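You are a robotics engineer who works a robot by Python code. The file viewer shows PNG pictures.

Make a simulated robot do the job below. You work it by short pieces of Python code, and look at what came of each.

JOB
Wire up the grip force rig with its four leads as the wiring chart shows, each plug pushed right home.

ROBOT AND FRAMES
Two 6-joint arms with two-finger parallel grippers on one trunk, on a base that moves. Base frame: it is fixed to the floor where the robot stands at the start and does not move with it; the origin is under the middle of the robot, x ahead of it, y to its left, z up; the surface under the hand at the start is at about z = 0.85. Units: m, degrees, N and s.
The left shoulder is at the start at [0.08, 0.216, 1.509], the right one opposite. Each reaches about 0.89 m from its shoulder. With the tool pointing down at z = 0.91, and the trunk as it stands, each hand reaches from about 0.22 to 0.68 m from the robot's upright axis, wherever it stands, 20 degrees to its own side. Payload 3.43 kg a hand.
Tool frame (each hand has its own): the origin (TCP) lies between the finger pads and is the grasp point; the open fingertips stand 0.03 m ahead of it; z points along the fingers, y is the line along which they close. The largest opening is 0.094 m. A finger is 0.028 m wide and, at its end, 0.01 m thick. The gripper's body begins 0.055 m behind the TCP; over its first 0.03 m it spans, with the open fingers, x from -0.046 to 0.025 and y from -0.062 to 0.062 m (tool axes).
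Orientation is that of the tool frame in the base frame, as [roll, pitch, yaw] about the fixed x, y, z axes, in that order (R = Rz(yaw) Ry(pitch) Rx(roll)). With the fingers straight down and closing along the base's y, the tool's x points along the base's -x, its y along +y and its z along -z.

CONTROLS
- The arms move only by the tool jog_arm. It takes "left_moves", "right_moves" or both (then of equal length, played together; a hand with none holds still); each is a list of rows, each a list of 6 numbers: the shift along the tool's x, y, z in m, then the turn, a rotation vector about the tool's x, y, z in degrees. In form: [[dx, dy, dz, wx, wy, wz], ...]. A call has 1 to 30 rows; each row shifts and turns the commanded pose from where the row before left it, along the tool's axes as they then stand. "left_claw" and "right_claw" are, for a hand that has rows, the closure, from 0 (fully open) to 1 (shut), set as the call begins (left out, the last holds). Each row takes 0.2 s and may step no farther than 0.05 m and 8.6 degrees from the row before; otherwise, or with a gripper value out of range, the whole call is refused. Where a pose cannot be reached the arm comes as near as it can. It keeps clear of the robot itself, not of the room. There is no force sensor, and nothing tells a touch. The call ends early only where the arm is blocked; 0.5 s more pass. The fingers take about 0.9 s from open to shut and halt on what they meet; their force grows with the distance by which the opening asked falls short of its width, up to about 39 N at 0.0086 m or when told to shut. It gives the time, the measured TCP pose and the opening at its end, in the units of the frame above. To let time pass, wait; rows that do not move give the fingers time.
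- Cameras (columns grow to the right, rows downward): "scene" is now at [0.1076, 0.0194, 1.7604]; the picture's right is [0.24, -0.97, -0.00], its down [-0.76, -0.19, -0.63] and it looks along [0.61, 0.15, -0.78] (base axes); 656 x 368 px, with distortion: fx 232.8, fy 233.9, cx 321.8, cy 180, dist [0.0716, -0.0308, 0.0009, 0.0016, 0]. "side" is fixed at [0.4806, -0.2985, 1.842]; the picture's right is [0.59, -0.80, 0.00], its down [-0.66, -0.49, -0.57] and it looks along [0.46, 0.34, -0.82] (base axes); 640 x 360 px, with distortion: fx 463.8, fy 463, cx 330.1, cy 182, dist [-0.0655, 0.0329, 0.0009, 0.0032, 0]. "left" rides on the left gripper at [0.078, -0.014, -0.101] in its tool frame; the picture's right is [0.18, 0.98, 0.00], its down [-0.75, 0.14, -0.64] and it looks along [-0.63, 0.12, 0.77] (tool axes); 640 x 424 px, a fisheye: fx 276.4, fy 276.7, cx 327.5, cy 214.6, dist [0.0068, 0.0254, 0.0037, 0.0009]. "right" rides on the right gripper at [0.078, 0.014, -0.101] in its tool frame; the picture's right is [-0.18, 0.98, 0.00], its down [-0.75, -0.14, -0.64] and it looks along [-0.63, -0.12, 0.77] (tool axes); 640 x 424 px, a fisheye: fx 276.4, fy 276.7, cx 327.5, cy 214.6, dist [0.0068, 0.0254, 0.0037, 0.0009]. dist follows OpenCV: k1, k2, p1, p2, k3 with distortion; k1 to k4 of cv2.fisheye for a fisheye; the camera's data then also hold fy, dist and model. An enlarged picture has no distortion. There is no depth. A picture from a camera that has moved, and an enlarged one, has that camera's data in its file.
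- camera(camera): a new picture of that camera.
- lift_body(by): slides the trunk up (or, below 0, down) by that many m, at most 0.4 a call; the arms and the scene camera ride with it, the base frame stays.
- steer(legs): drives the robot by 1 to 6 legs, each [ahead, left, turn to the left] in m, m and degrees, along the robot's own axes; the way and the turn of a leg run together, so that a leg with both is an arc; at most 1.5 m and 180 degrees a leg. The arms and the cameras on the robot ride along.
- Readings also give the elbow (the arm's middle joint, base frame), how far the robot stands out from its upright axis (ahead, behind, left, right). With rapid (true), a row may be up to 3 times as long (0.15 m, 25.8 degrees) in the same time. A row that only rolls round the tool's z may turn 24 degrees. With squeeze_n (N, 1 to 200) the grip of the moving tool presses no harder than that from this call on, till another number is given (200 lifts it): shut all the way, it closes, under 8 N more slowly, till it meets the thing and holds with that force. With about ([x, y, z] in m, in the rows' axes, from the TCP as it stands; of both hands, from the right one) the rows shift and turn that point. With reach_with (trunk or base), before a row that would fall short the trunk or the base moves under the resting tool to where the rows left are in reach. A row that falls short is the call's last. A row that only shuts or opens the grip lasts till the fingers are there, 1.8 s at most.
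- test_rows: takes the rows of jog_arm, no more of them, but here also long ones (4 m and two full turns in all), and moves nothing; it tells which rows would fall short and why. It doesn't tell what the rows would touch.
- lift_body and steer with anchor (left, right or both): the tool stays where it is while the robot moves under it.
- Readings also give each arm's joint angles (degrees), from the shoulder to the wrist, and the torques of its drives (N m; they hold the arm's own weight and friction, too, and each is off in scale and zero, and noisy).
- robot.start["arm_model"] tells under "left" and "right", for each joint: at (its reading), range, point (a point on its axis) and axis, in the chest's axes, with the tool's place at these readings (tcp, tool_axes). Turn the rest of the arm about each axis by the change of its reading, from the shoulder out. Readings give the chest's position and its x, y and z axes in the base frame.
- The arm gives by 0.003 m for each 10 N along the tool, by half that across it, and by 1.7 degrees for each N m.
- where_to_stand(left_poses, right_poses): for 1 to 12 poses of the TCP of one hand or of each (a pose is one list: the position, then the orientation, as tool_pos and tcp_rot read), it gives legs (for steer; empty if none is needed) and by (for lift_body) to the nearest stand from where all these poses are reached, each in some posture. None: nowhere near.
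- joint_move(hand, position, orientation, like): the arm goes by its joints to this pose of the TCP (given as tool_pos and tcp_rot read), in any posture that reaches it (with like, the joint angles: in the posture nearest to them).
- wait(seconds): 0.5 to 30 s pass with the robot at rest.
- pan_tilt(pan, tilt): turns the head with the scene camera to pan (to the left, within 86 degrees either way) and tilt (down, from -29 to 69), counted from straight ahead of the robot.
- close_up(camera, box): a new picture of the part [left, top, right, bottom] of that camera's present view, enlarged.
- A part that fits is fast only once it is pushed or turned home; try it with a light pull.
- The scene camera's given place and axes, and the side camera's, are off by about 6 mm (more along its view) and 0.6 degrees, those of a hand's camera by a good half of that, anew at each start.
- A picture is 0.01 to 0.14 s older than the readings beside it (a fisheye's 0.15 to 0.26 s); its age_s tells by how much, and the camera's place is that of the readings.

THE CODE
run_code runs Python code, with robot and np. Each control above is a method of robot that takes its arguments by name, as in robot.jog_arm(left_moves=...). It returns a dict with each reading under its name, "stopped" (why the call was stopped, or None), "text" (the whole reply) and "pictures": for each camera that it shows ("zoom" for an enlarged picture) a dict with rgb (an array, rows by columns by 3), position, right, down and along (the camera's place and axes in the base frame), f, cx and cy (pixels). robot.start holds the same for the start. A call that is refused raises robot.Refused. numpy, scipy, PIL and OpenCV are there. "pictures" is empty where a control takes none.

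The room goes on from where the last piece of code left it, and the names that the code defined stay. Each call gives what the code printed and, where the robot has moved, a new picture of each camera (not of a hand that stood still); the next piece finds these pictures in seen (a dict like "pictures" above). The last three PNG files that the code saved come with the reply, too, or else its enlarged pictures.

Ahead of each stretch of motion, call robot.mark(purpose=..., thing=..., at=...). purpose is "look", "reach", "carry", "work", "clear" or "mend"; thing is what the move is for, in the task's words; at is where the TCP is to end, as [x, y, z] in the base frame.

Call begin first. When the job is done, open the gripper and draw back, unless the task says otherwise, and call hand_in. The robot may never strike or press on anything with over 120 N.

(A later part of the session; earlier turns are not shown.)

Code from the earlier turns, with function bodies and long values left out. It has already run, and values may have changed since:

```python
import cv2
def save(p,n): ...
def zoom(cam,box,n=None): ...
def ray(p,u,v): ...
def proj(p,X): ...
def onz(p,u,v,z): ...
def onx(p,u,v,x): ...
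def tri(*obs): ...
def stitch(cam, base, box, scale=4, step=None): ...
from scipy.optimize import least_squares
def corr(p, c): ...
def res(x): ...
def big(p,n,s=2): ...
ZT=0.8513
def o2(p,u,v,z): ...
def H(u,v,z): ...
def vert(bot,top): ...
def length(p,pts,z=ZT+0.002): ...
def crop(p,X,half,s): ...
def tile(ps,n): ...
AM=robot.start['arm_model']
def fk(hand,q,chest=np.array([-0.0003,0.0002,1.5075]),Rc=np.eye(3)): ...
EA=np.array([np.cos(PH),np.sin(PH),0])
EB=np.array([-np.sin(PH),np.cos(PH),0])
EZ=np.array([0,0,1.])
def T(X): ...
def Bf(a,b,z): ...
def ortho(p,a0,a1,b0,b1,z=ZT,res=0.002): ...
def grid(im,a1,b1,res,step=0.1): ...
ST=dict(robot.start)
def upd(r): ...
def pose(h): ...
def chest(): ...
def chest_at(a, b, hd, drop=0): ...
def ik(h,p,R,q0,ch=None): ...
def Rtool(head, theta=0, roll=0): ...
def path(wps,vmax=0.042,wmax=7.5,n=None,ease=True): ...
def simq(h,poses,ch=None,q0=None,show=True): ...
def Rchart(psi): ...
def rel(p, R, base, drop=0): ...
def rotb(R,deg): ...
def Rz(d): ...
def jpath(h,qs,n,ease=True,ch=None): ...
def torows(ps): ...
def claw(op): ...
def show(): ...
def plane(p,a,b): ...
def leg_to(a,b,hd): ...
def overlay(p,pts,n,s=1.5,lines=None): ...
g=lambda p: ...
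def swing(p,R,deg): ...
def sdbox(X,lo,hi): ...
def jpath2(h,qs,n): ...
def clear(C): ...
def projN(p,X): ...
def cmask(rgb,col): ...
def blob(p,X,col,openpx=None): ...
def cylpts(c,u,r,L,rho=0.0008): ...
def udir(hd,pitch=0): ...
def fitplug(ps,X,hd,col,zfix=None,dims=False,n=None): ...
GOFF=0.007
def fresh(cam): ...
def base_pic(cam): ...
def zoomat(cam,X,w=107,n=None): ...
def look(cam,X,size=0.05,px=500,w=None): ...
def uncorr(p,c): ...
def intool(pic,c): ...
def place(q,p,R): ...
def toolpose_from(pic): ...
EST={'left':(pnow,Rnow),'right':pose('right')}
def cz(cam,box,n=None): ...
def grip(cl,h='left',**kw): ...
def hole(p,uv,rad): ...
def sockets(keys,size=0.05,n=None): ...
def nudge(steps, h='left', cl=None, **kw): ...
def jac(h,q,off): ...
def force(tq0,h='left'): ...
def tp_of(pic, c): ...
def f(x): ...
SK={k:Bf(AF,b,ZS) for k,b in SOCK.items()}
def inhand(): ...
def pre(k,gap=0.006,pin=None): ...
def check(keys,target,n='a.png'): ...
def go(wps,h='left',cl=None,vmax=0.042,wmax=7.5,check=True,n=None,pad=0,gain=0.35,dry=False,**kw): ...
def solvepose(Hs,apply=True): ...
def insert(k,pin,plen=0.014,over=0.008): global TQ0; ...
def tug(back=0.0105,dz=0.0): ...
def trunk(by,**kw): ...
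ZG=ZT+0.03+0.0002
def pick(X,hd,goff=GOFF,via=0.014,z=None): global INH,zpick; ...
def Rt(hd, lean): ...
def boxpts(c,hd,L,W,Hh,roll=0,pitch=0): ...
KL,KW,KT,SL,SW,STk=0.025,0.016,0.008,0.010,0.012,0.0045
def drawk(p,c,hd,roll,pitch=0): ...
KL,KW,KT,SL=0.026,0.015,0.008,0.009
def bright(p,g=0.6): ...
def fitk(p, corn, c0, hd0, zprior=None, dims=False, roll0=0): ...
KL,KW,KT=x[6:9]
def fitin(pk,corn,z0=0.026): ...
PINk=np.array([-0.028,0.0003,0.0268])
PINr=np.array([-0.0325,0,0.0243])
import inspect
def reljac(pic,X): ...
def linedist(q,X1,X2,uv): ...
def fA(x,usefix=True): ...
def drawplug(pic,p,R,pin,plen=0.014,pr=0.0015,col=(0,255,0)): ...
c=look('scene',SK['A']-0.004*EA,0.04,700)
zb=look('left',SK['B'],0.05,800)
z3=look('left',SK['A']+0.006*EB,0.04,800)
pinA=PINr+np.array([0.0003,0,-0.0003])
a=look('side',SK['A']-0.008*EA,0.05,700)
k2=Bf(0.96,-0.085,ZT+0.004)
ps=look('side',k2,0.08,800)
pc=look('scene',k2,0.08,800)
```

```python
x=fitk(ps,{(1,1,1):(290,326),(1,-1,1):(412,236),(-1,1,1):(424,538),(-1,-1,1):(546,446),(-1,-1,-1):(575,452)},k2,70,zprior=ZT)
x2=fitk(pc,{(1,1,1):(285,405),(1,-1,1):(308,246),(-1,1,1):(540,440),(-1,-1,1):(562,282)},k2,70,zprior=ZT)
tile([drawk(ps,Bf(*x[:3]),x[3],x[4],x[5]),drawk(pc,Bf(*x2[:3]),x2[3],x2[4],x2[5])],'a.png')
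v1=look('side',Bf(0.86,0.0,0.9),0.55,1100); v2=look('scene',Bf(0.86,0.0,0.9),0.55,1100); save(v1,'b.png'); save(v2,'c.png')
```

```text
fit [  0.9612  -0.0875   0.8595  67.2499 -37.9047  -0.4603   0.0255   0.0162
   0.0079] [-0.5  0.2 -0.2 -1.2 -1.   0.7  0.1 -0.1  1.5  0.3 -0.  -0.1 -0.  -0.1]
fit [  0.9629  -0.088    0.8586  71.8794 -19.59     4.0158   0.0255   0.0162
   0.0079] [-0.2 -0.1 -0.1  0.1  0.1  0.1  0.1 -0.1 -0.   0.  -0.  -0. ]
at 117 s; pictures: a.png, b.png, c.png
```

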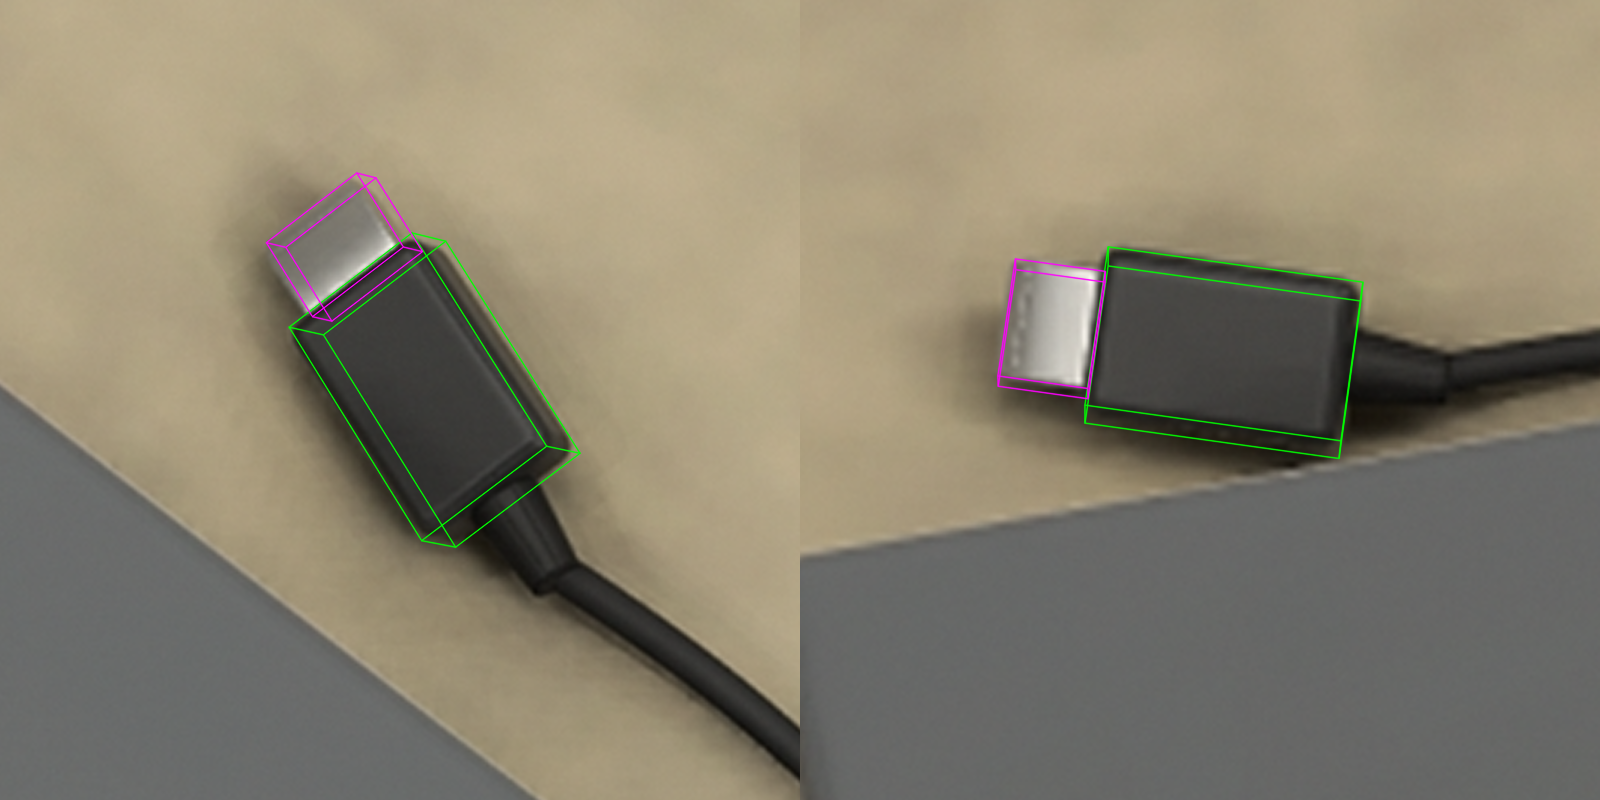

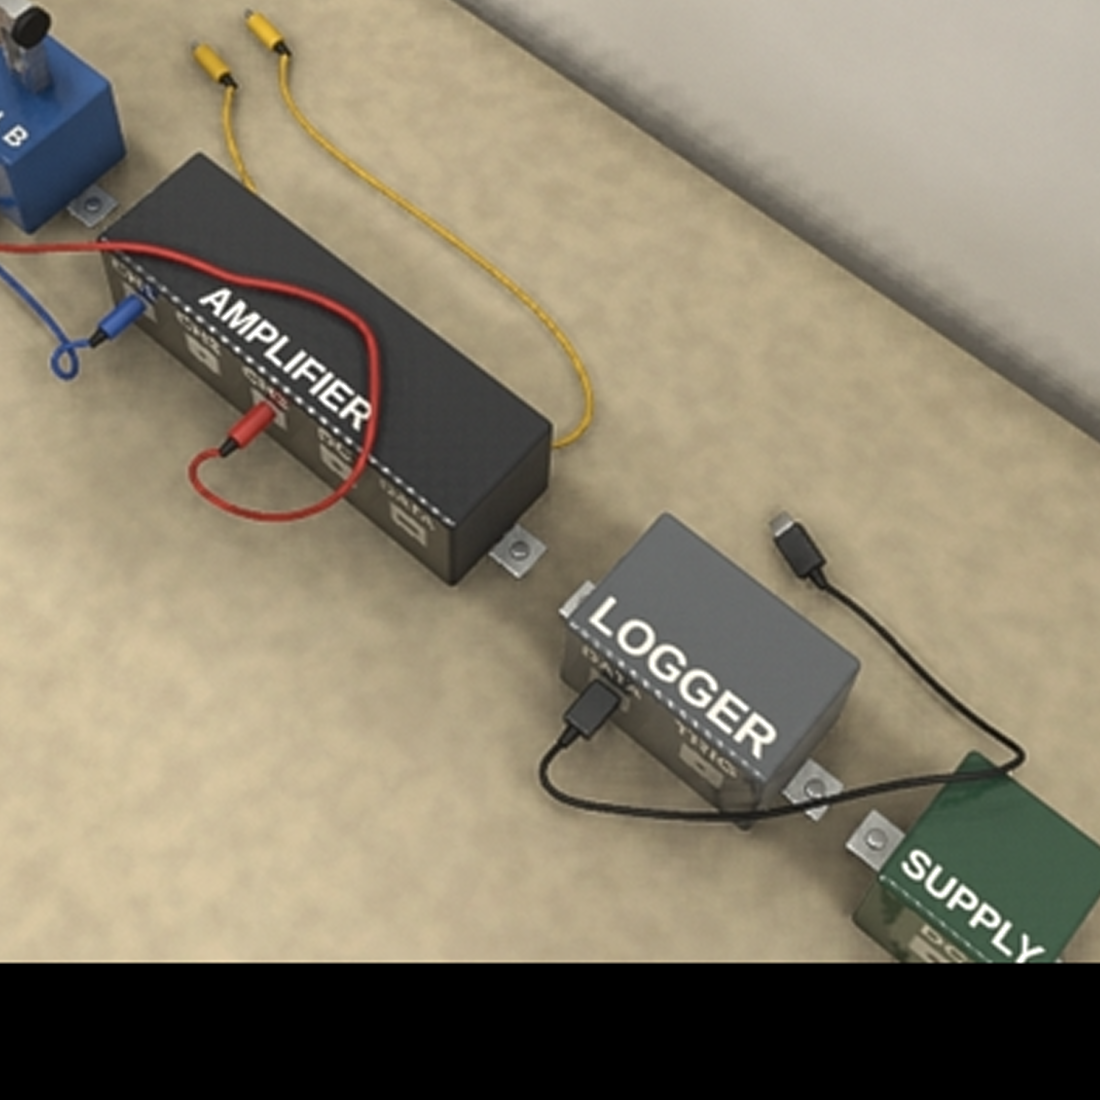

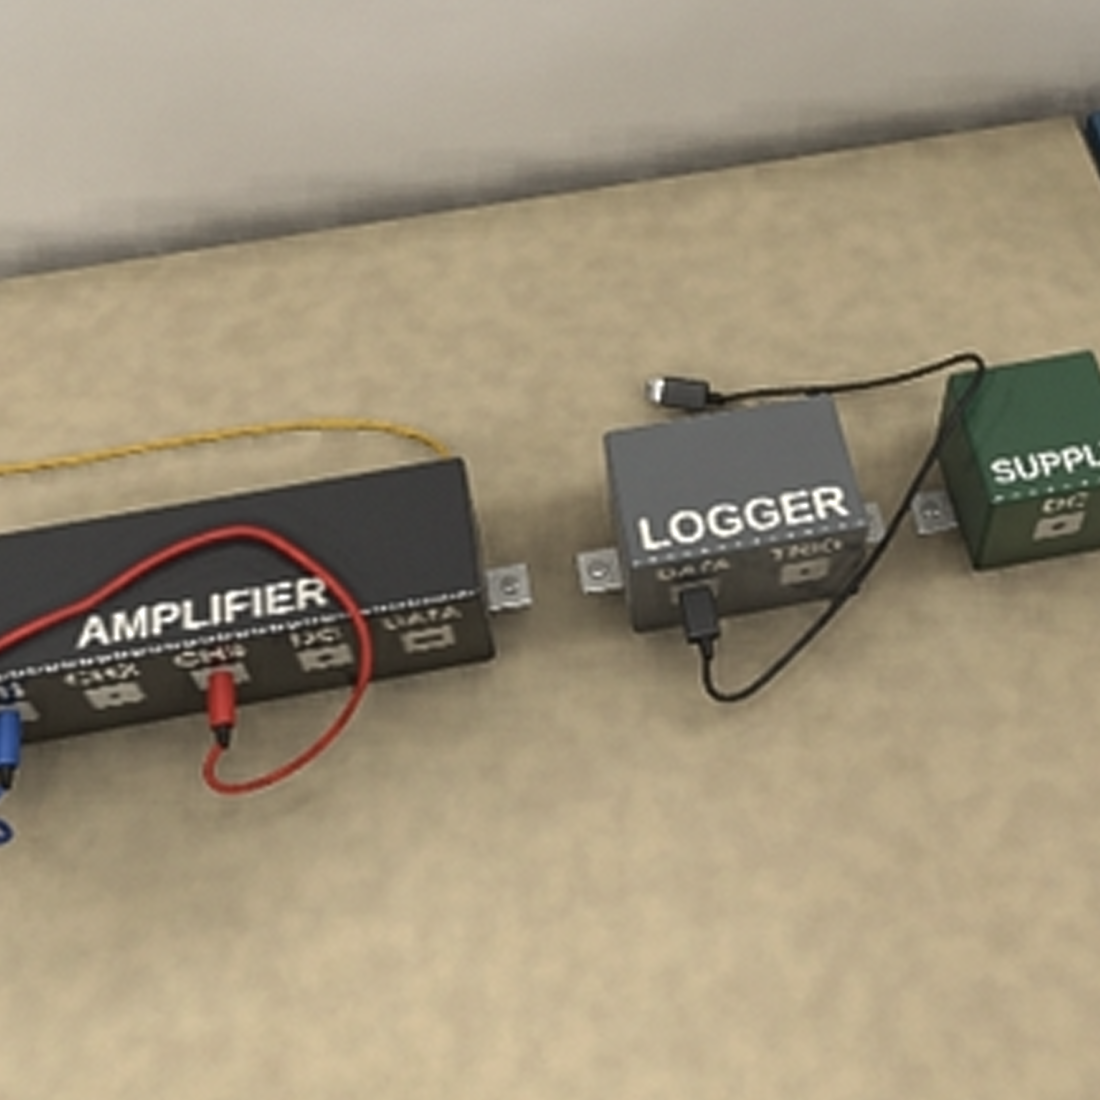

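```python
def fj(x):
    r=[]
    for p_,corn in ((ps,{(1,1,1):(290,326),(1,-1,1):(412,236),(-1,1,1):(424,538),(-1,-1,1):(546,446),(-1,-1,-1):(575,452),(1,-1,-1):(440,246)}),(pc,{(1,1,1):(285,410),(1,-1,1):(308,246),(-1,1,1):(540,446),(-1,-1,1):(562,282)})):
        B,Rm=boxpts(Bf(*x[:3])+(Bf(*x[6:9]) if p_ is pc else 0),x[3],KL,KW,KT,x[4],x[5])
        for (sx,sy,sz),uv in corn.items(): r+=list((projN(p_,B[(sx>0)*4+(sy>0)*2+(sz>0)])-uv)/3)
    B,Rm=boxpts(Bf(*x[:3]),x[3],KL,KW,KT,x[4],x[5]); r.append((B[:,2].min()-ZT)/0.0003); r+=list(x[6:9]/0.003)
    return np.array(r)
s=least_squares(fj,np.r_[x[:6],0,0,0],x_scale=[1e-3]*3+[1]*3+[1e-3]*3); print(s.x,s.fun.round(1)); XK=s.x
```

```text
[  0.9609  -0.0875   0.8595  67.7503 -34.8934  -1.5329   0.0012  -0.0009
   0.0014] [-1.3  1.  -0.4 -0.9 -0.9  0.5  0.7 -0.8  1.2  0.6  0.6 -0.4  0.2 -0.4
  0.2 -0.  -0.4  0.2 -0.1  0.3 -0.   0.4 -0.3  0.5]
at 117 s; pictures: none, as the robot has not moved
```

```python
c0,Rc0=chest(); q0=np.array(ST['left_joint angles']); print(np.array(AM['left']['range']))
kc=Bf(*XK[:3])
for dz in (0,0.035,0.07):
    ch=(c0+[0,0,dz],Rc0)
    for roll in (0,20,28,35):
        R=Rtool(0,0,roll); out=[]
        for gap in (0.03,-0.017):
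            p=SK['AD']-gap*EA-R@np.array([-0.028,0,0.022]); q,e,m=ik('left',p,R,[0,15,0,90,0,-100,0],ch); out.append((np.round(q).tolist(),round(e,4),round(m,1)))
        print(dz,roll,out)
    for roll in (0,-7,-10):
        R=Rtool(68,0,roll); p=kc-0.007*udir(68)-R[:,2]*0.022; q,e,m=ik('left',p,R,[0,15,0,90,0,-100,0],ch); print('  pick',dz,roll,np.round(q).tolist(),round(e,4),round(m,1))
```

```text
[[-107.  107.]
 [ -66.  124.]
 [   0.    0.]
 [   2.  147.]
 [-164.  164.]
 [-115.  115.]
 [-172.  172.]]
0 0 [([0.0, -7.0, 0.0, 112.0, -0.0, -105.0, 24.0], 0.0, 10.3), ([4.0, -0.0, 0.0, 105.0, -0.0, -104.0, 21.0], 0.0, 10.6)]
0 20 [([-11.0, -1.0, 0.0, 103.0, -18.0, -113.0, 31.0], 0.0, 1.8), ([-7.0, 5.0, 0.0, 96.0, -18.0, -111.0, 27.0], 0.0, 4.0)]
0 28 [([-15.0, 2.0, 0.0, 98.0, -24.0, -116.0, 32.0], 0.0, -1.2), ([-11.0, 7.0, 0.0, 91.0, -25.0, -113.0, 29.0], 0.0, 1.7)]
0 35 [([-18.0, 4.0, 0.0, 92.0, -29.0, -118.0, 34.0], 0.0, -3.5), ([-13.0, 10.0, 0.0, 85.0, -30.0, -115.0, 30.0], 0.0, -0.1)]
  pick 0 0 [-6.0, 36.0, 0.0, 47.0, -0.0, -82.0, 99.0] 0.0 32.6
  pick 0 -7 [-7.0, 29.0, 0.0, 58.0, -1.0, -80.0, 100.0] 0.0 35.1
  pick 0 -10 [-7.0, 27.0, 0.0, 61.0, -2.0, -78.0, 100.0] 0.0 36.8
0.035 0 [([0.0, -7.0, 0.0, 106.0, -0.0, -98.0, 24.0], 0.0, 16.6), ([4.0, -1.0, 0.0, 99.0, -0.0, -98.0, 21.0], 0.0, 16.8)]
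0.035 20 [([-11.0, -1.0, 0.0, 97.0, -17.0, -107.0, 33.0], 0.0, 7.8), ([-7.0, 5.0, 0.0, 90.0, -18.0, -105.0, 29.0], 0.0, 9.9)]
0.035 28 [([-15.0, 2.0, 0.0, 92.0, -23.0, -110.0, 35.0], 0.0, 4.6), ([-11.0, 8.0, 0.0, 84.0, -24.0, -108.0, 31.0], 0.0, 7.4)]
0.035 35 [([-18.0, 4.0, 0.0, 86.0, -27.0, -113.0, 37.0], 0.0, 2.1), ([-13.0, 10.0, 0.0, 78.0, -29.0, -109.0, 34.0], 0.0, 5.6)]
  pick 0.035 0 [-6.0, 40.0, 0.0, 33.0, -0.0, -73.0, 99.0] 0.0 30.9
  pick 0.035 -7 [-7.0, 31.0, 0.0, 48.0, -1.0, -72.0, 100.0] 0.0 43.0
  pick 0.035 -10 [-7.0, 29.0, 0.0, 52.0, -2.0, -71.0, 100.0] 0.0 44.3
0.07 0 [([0.0, -7.0, 0.0, 100.0, -0.0, -92.0, 24.0], 0.0, 22.9), ([4.0, -1.0, 0.0, 92.0, -0.0, -92.0, 21.0], 0.0, 23.1)]
0.07 20 [([-11.0, -1.0, 0.0, 90.0, -16.0, -101.0, 35.0], 0.0, 13.9), ([-7.0, 5.0, 0.0, 83.0, -17.0, -99.0, 31.0], 0.0, 16.0)]
0.07 28 [([-15.0, 2.0, 0.0, 84.0, -22.0, -104.0, 38.0], 0.0, 10.6), ([-11.0, 8.0, 0.0, 77.0, -23.0, -102.0, 34.0], 0.0, 13.5)]
0.07 35 [([-18.0, 5.0, 0.0, 78.0, -26.0, -107.0, 40.0], 0.0, 8.0), ([-13.0, 12.0, 0.0, 70.0, -28.0, -103.0, 37.0], 0.0, 11.6)]
  pick 0.07 0 [-6.0, 47.0, 0.0, 12.0, -0.0, -58.0, 99.0] 0.0384 10.5
  pick 0.07 -7 [-7.0, 36.0, 0.0, 33.0, -1.0, -62.0, 100.0] 0.0 30.7
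  pick 0.07 -10 [-7.0, 32.0, 0.0, 39.0, -2.0, -61.0, 101.0] 0.0 37.2
at 117 s; pictures: none, as the robot has not moved
```

```python
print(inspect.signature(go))
hdk=67.8; Rk=Rtool(hdk,0,-7); hov=kc-0.007*udir(hdk)-Rk[:,2]*0.066
p,R=pose('left'); EST['left']=(EST['left'][0]+0.004*EA,EST['left'][1])
wps=[(Bf(0.805,0.518,0.955),Rt(0,2)),(Bf(0.805,0.47,1.0),Rt(0,6)),(Bf(0.815,0.33,1.015),Rt(8,10)),(Bf(0.89,0.13,1.015),Rt(38,8)),(Bf(0.938,-0.055,0.985),Rtool(63,0,-7)),(hov,Rk)]
print(T(hov)); ps_=go(wps,dry=True)
robot.mark(purpose='clear',thing='red plug in CELL A OUT',at=list(p))
grip(claw(0.028))
EST['left']=(0.5*(EST['left'][0]+pose('left')[0]),EST['left'][1]); print(T(EST['left'][0]))
```

```text
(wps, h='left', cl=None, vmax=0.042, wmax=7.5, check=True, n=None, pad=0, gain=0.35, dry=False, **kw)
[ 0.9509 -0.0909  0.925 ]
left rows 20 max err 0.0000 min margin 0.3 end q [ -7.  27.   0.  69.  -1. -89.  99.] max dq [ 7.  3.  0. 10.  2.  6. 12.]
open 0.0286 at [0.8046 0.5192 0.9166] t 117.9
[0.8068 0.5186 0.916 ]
at 118 s; pictures: scene, left, side
```

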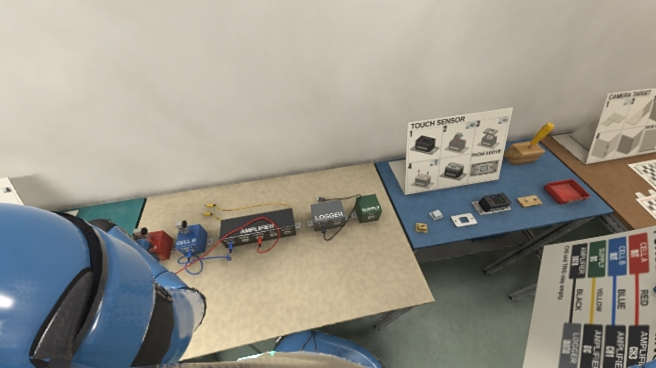

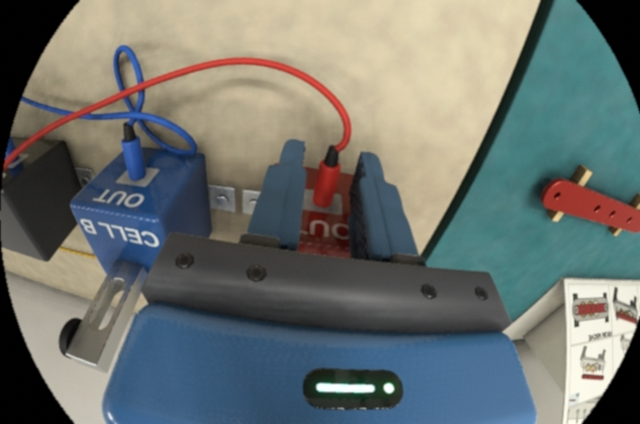

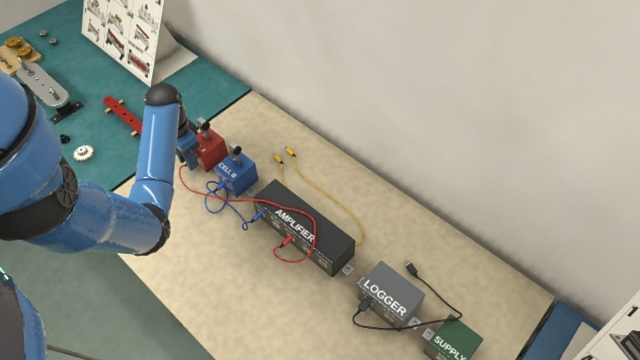

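```python
EST['left']=(Bf(0.8047,0.5189,0.916),EST['left'][1])
c0,Rc0=chest()
for dz in (0,0.025,0.035):
    ch=(c0+[0,0,dz],Rc0)
    for nm,X,hd in (('y1',Bf(1.0246,0.3672,ZT+0.006),80),('y2',Bf(0.9848,0.3741,ZT+0.006),80),('k2',kc-[0,0,0.002],68)):
        for roll in (0,-5):
            R=Rtool(hd,0,roll); p=X-0.007*udir(hd)-R[:,2]*0.0243; q,e,m=ik('left',p,R,[0,15,0,90,0,-100,0],ch); print(dz,nm,roll,np.round(q).tolist(),round(e,4),round(m,1))
wps=[(Bf(0.805,0.518,0.955),Rt(0,2)),(Bf(0.805,0.47,0.997),Rt(0,8)),(Bf(0.82,0.335,1.005),Rt(8,12)),(Bf(0.895,0.13,1.005),Rt(38,9)),(Bf(0.938,-0.055,0.98),Rtool(63,0,-7)),(hov,Rk)]
ps_=go(wps,dry=True)
```

```text
0 y1 0 [42.0, 40.0, 0.0, 40.0, 0.0, -79.0, 63.0] 0.0 35.6
0 y1 -5 [43.0, 35.0, 0.0, 49.0, 2.0, -79.0, 61.0] 0.0 36.1
0 y2 0 [44.0, 30.0, 0.0, 56.0, 0.0, -87.0, 61.0] 0.0 28.4
0 y2 -5 [45.0, 27.0, 0.0, 62.0, 3.0, -84.0, 59.0] 0.0 30.5
0 k2 0 [-6.0, 36.0, 0.0, 46.0, -0.0, -82.0, 99.0] 0.0 32.9
0 k2 -5 [-7.0, 32.0, 0.0, 54.0, -1.0, -81.0, 100.0] 0.0 34.3
0.025 y1 0 [42.0, 44.0, 0.0, 27.0, 0.0, -71.0, 63.0] 0.0 25.1
0.025 y1 -5 [43.0, 37.0, 0.0, 40.0, 2.0, -73.0, 61.0] 0.0 38.1
0.025 y2 0 [44.0, 32.0, 0.0, 49.0, 0.0, -81.0, 61.0] 0.0 34.0
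0.025 y2 -5 [45.0, 28.0, 0.0, 56.0, 3.0, -79.0, 59.0] 0.0 35.7
0.025 k2 0 [-6.0, 39.0, 0.0, 36.0, -0.0, -75.0, 99.0] 0.0 34.3
0.025 k2 -5 [-7.0, 33.0, 0.0, 47.0, -1.0, -75.0, 100.0] 0.0 40.0
0.035 y1 0 [42.0, 50.0, 0.0, 12.0, 0.0, -62.0, 63.0] 0.0001 10.5
0.035 y1 -5 [43.0, 38.0, 0.0, 36.0, 3.0, -69.0, 61.0] 0.0 33.8
0.035 y2 0 [44.0, 32.0, 0.0, 46.0, 0.0, -79.0, 61.0] 0.0 36.4
0.035 y2 -5 [45.0, 28.0, 0.0, 53.0, 3.0, -77.0, 59.0] 0.0 37.9
0.035 k2 0 [-6.0, 41.0, 0.0, 31.0, -0.0, -72.0, 99.0] 0.0 29.1
0.035 k2 -5 [-7.0, 34.0, 0.0, 43.0, -1.0, -72.0, 100.0] 0.0 41.4
left rows 20 max err 0.0000 min margin 3.3 end q [ -7.  28.   0.  68.  -1. -89.  99.] max dq [ 7.  4.  0. 10.  3.  6. 12.]
at 118 s; pictures: scene, side
```

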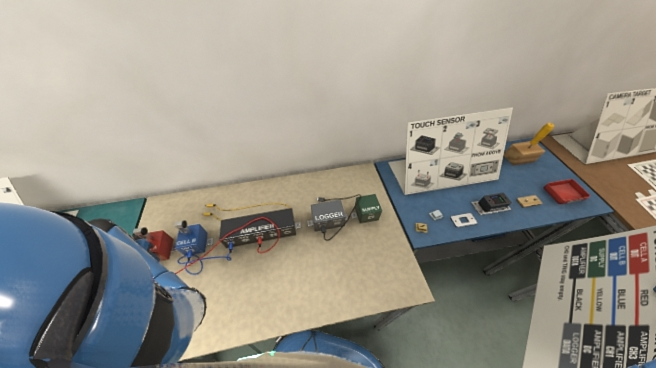

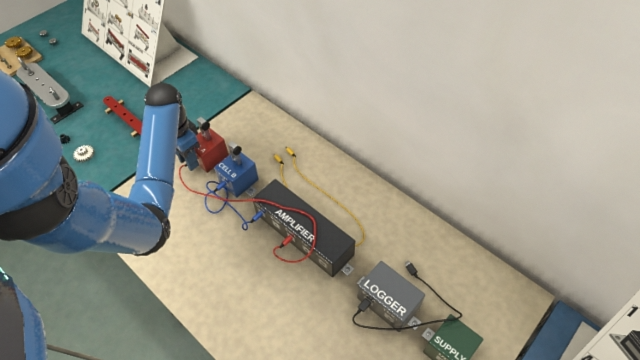

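```python
robot.mark(purpose='reach',thing='second black plug',at=list(hov))
go(wps,pad=2)
ph=look('left',kc,0.06,900); save(ph,'a.png'); save(drawk(ph,kc,XK[3],XK[4],XK[5]),'b.png')
```

```text
left rows 20 max err 0.0000 min margin 3.3 end q [ -7.  28.   0.  68.  -1. -89.  99.] max dq [ 7.  4.  0. 10.  3.  6. 12.]
at [ 0.95   -0.0915  0.9268] err mm [-0.9 -0.6  1.8] [ 0.05 -0.13 -0.05] open 0.0286 chest z 1.4369 t 122.4
at 122 s; pictures: scene, left, side, a.png, b.png
```

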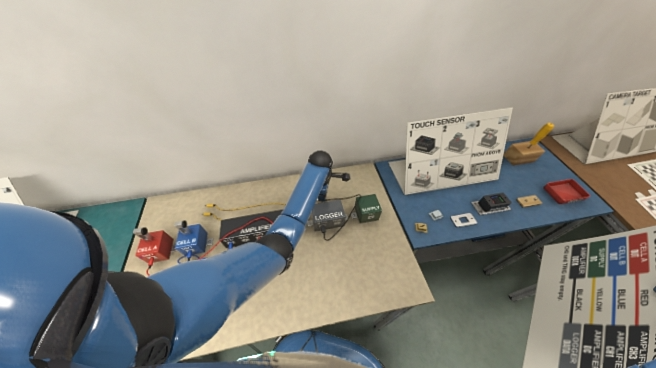

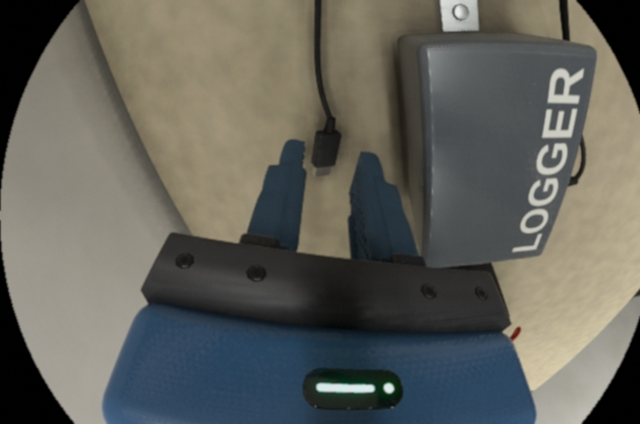

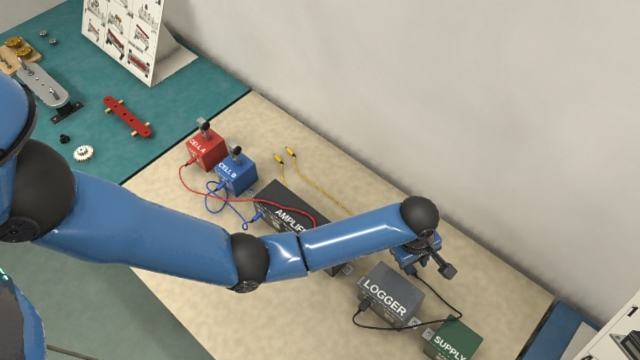

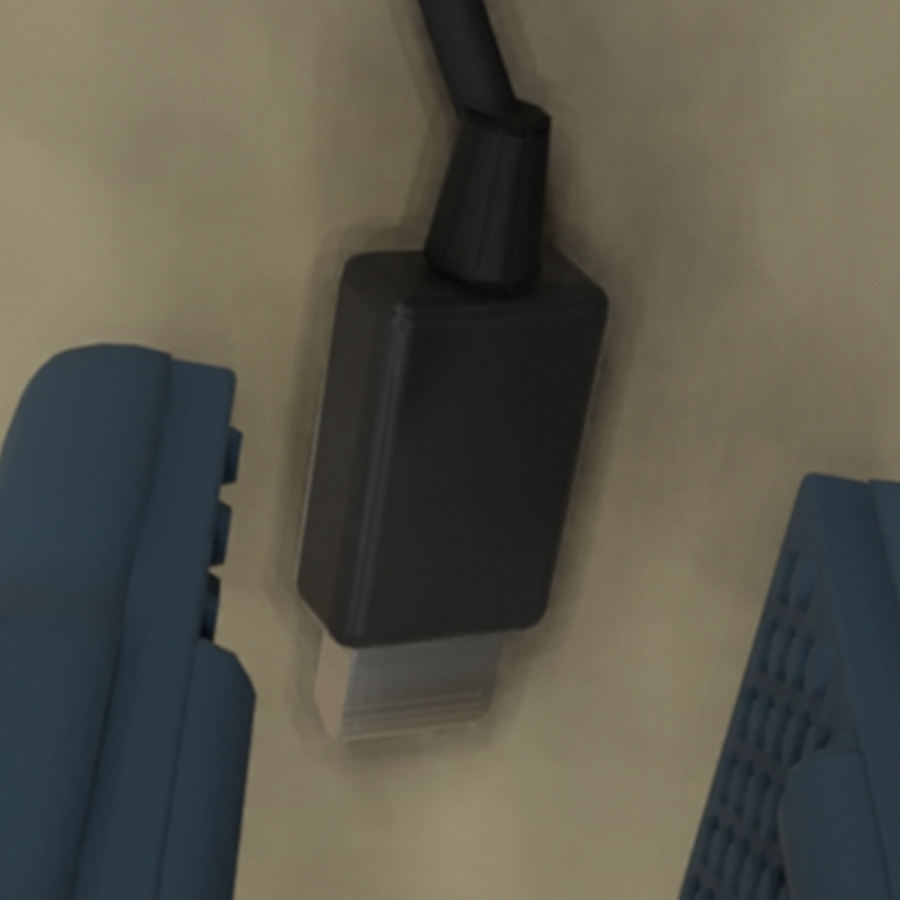

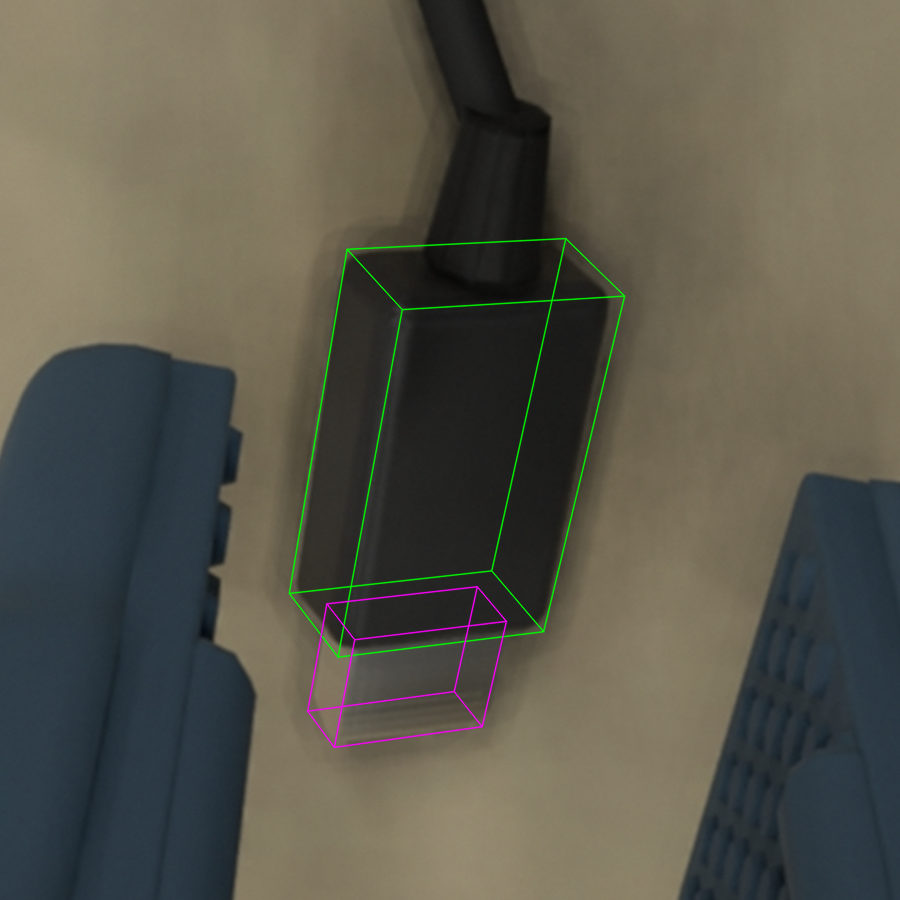

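```python
xh=fitk(ph,{(-1,-1,1):(400,312),(-1,-1,-1):(344,253),(-1,1,1):(613,297),(1,1,1):(546,628),(1,-1,1):(343,652),(1,-1,-1):(293,590)},kc,68,zprior=ZT,roll0=-35)
kc=Bf(xh[0],xh[1],0.8593); hdk=0.5*(xh[3]+69.3); Rk=Rtool(hdk,0,-7.5)
tg=kc-0.0075*udir(hdk)-Rk[:,2]*0.0262; print(T(tg),hdk)
pts=[tg+Rk@np.array([x_,0.062,-0.055]) for x_ in(-0.046,0.025)]; print([T(x_) for x_ in pts])
robot.mark(purpose='reach',thing='second black plug',at=list(tg))
go([(tg-Rk[:,2]*0.013,Rk),(tg,Rk)],vmax=0.013,wmax=7,pad=1)
TQ1=np.array(ST['left_joint torques'])
ph=look('left',kc,0.05,800); pss=look('side',kc,0.10,800); tile([drawk(bright(ph) if False else ph,kc,hdk,-35,0),pss],'a.png')
```

```text
fit [  0.9609  -0.0876   0.8595  68.5454 -34.6541  -2.8702   0.0255   0.0162
   0.0079] [-1.   0.3 -0.5 -0.7  2.8 -1.1  0.1 -0.3 -1.1  1.6 -0.5  0.7 -0.1 -0.2
 -0.  -0.9]
[ 0.955  -0.0934  0.8853] 68.92268956276988
[array([ 0.9075, -0.0257,  0.9317]), array([ 0.882 , -0.092 ,  0.9317])]
left rows 6 max err 0.0000 min margin 26.1 end q [ -7.  29.   0.  58.  -1. -80. 101.] max dq [0. 0. 0. 2. 0. 2. 0.]
at [ 0.9567 -0.094   0.8849] err mm [ 1.7 -0.6 -0.4] [ 0.24 -0.2  -0.07] open 0.0286 chest z 1.4369 t 124.0
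at 124 s; pictures: scene, left, side, a.png
```

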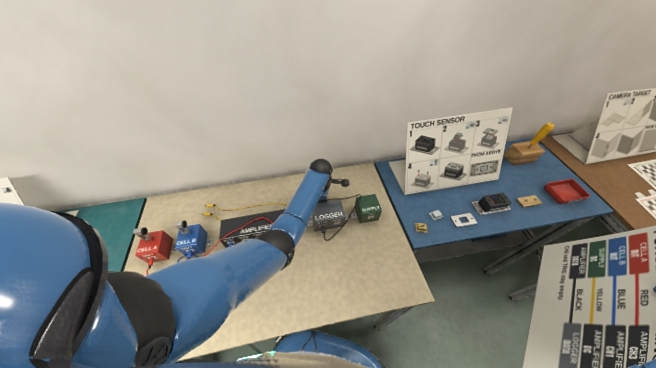

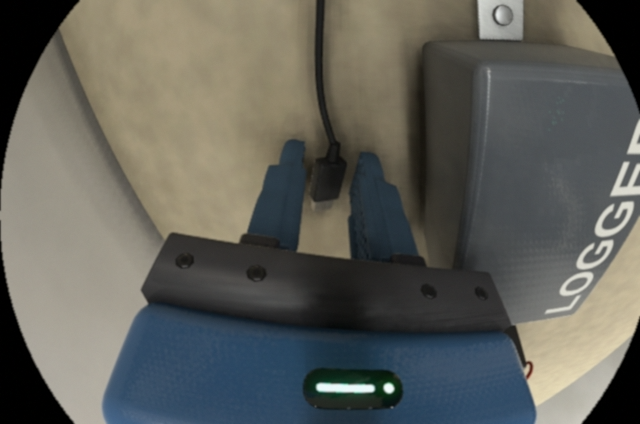

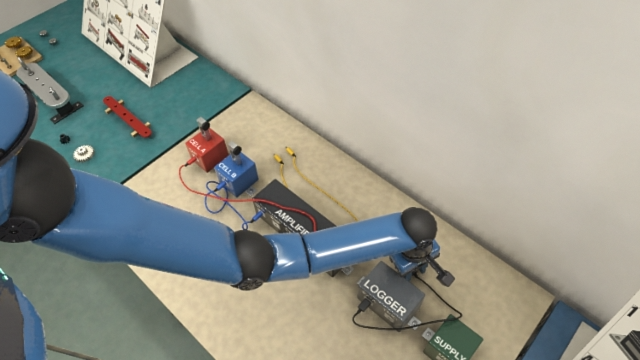

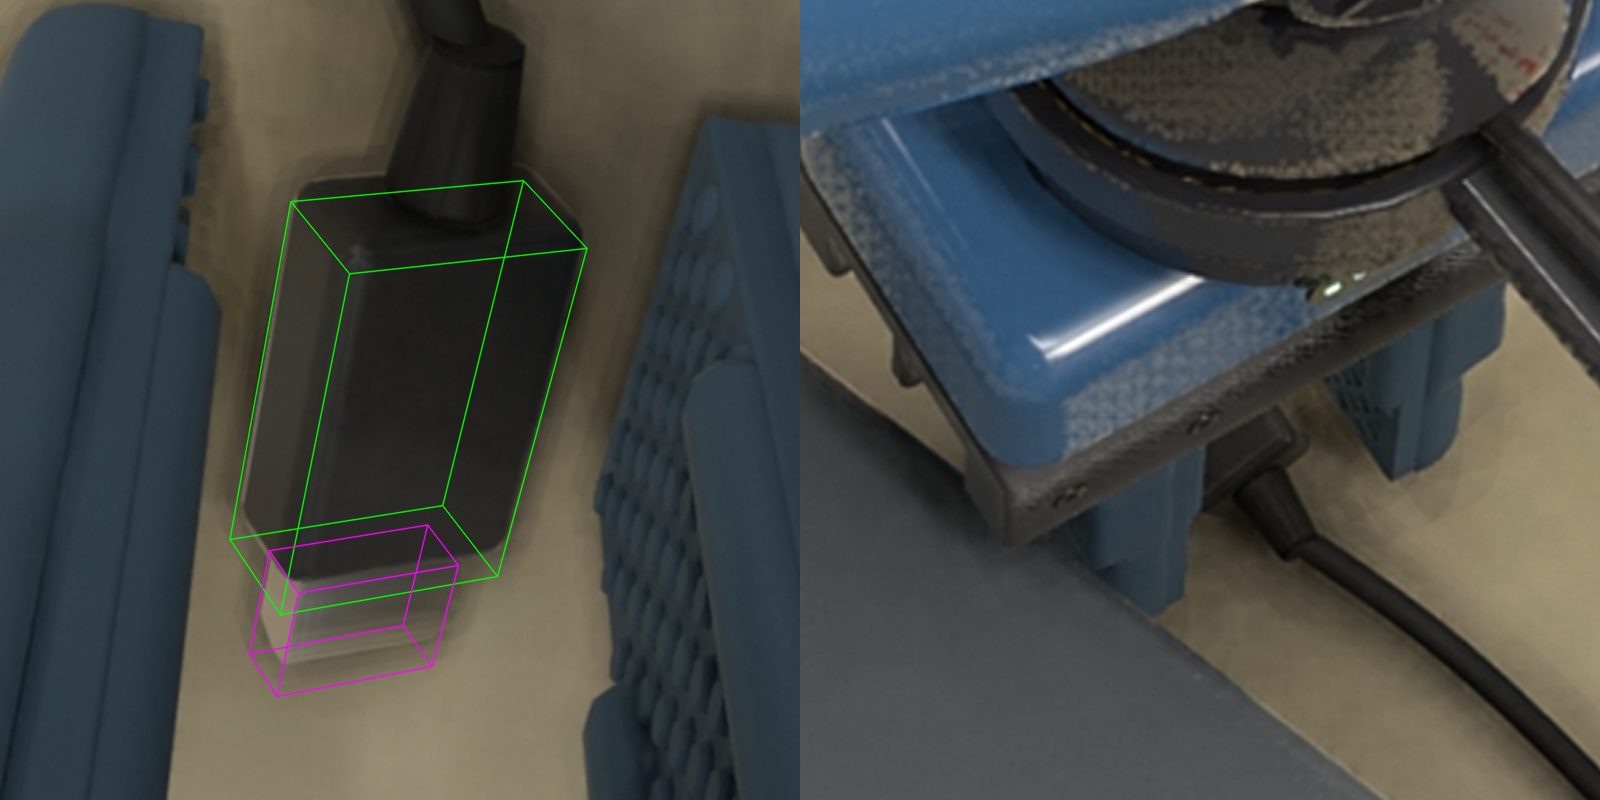

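```python
upd(robot.wait(seconds=0.5)); show(); print(T(EST['left'][0]))
ph=look('left',kc,0.05,800); pss=look('side',kc,0.10,800)
p,R=EST['left']; im=pss['rgb'].copy()
for y_ in(-0.0143,0.0143):
    for x_ in (-0.014,0.014):
        u,v=proj(pss,p+R@np.array([x_,y_,0.03])); cv2.drawMarker(im,(int(u),int(v)),(255,0,255),cv2.MARKER_CROSS,10,1)
tile([drawk(ph,kc,hdk,-35,0),drawk(dict(pss,rgb=im),kc,hdk,-35,0)],'a.png')
```

```text
left T [ 0.9567 -0.094   0.8849] open 0.0286 q [ -6.8  29.2   0.   58.4  -1.5 -80.1 100.6]
right T [ 0.4035 -0.7292  1.1543] open 0.0069 q [  67.8   30.2    0.    98.3   40.7 -109.5  -17.7]
chest [0.3212 0.0302 1.4369] hd -24.92 base [0.3206, -0.0016, -30.4] t 124.5
[ 0.9556 -0.0936  0.8851]
at 125 s; pictures: scene, side, a.png
```

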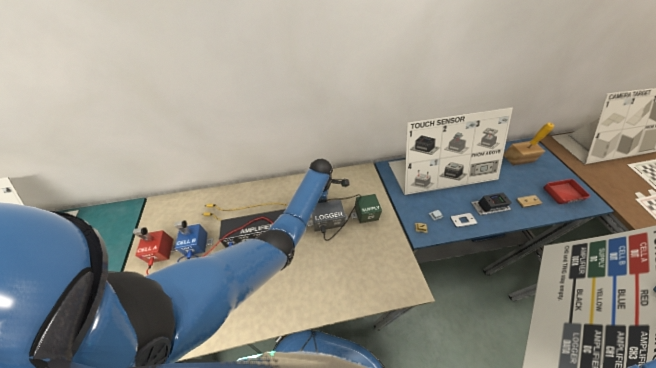

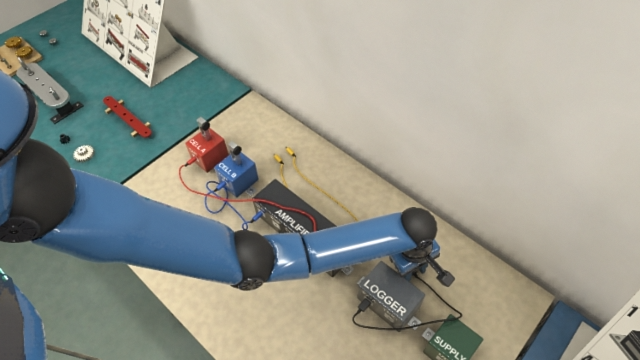

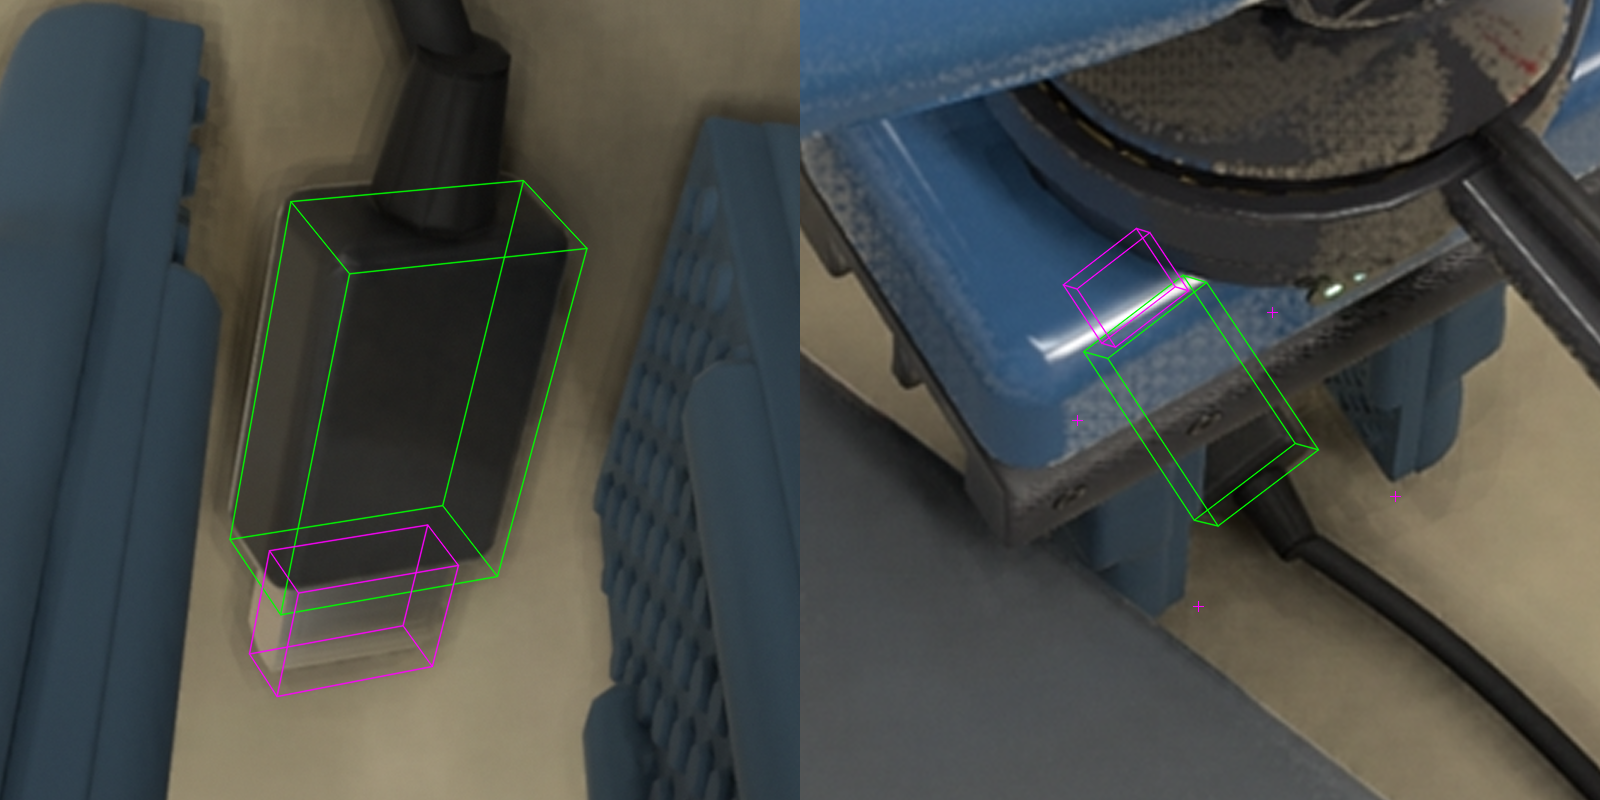

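```python
robot.mark(purpose='work',thing='second black plug',at=list(tg))
grip(1.0,squeeze_n=3)
print(ST['right_opening'],ST['left_joint torques'],TQ1)
ph=look('left',kc,0.05,800); save(drawk(ph,kc,hdk,-35,0),'a.png'); save(ph,'b.png')
```

```text
open 0.0181 at [ 0.9565 -0.0929  0.8854] t 126.4
0.0069 [0.72, 13.94, 0.31, 5.97, 0.24, 0.02, 0.26] [ 0.57 13.22  0.39  6.39  0.12  0.09  0.25]
at 126 s; pictures: scene, left, side, a.png, b.png
```

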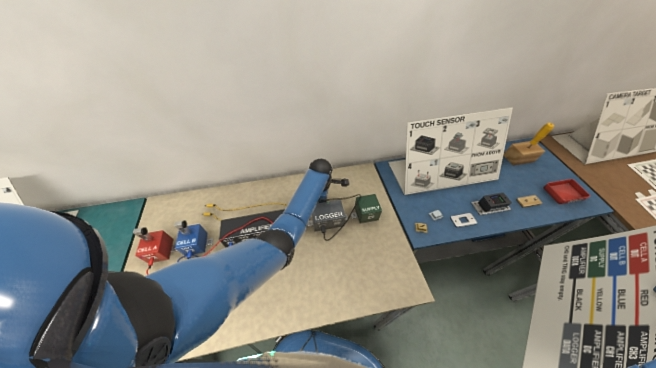

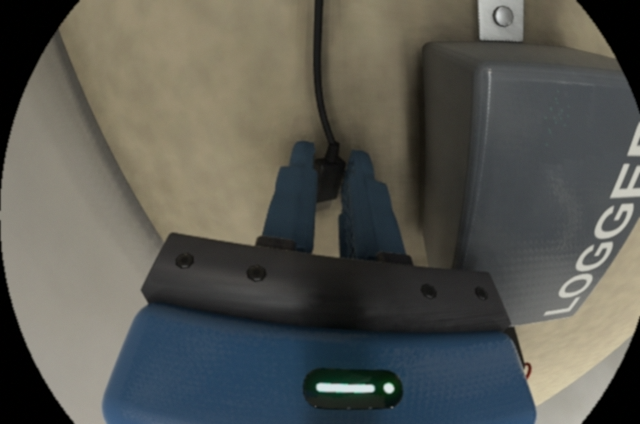

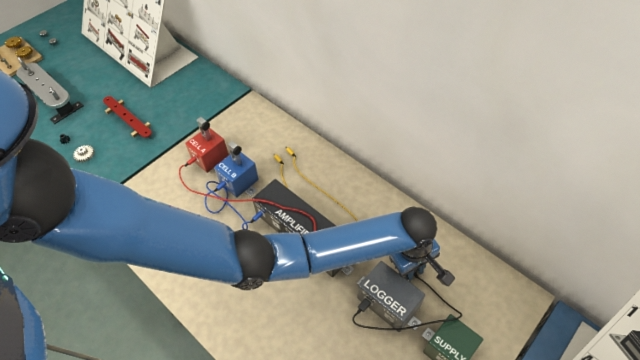

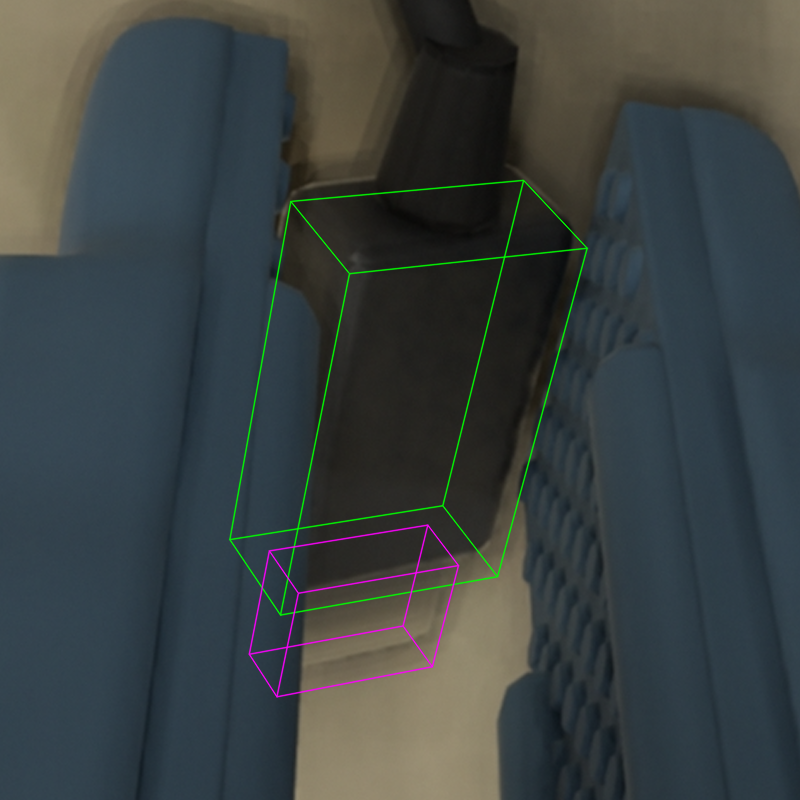

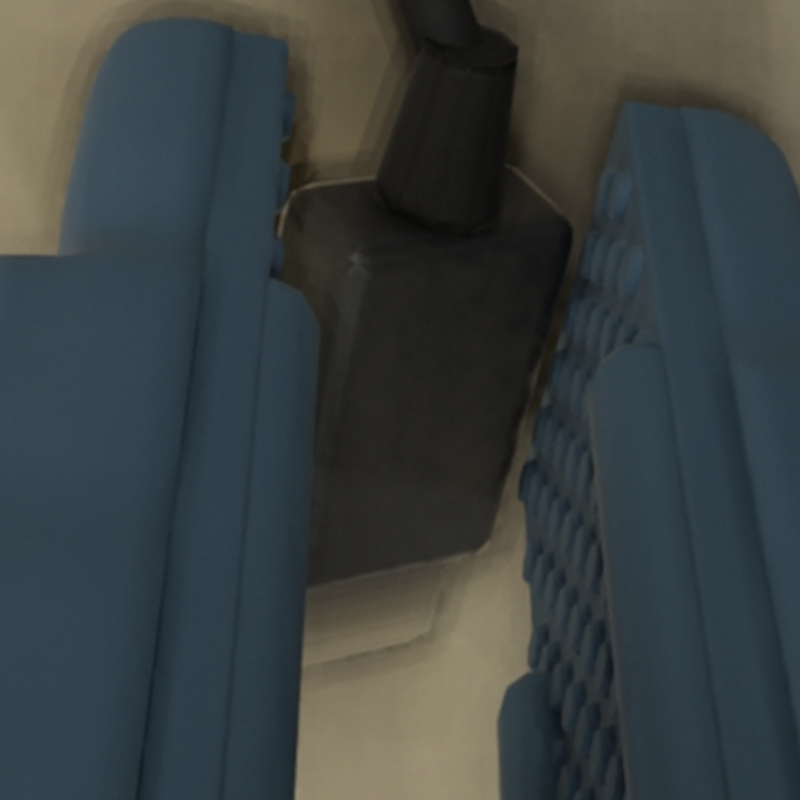

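```python
p,R=EST['left']; cen=p+R[:,2]*0.0262
tg2=cen+0.0025*udir(hdk-90); tg2[2]=0.8802
robot.mark(purpose='work',thing='second black plug',at=list(tg2))
go([(tg2,Rtool(hdk))],n=3,pad=2)
print(ST['left_joint torques'],force(TQ1))
ph=look('left',kc,0.05,800); save(ph,'b.png')
```

```text
left rows 3 max err 0.0000 min margin 33.8 end q [ -6.  37.   0.  44.   0. -81. 100.] max dq [0. 3. 0. 6. 1. 1. 0.]
at [ 0.962  -0.0955  0.88  ] err mm [ 0.8  0.2 -0.2] [0.13 0.06 0.13] open 0.0182 chest z 1.4368 t 127.5
[0.48, 14.34, 0.74, 4.91, 0.51, -0.12, 0.2] (array([-1.3, -0.6,  0.2]), array([ 0.55,  1.51, -1.27,  0.12, -0.01, -0.07]))
at 128 s; pictures: scene, left, side, b.png
```

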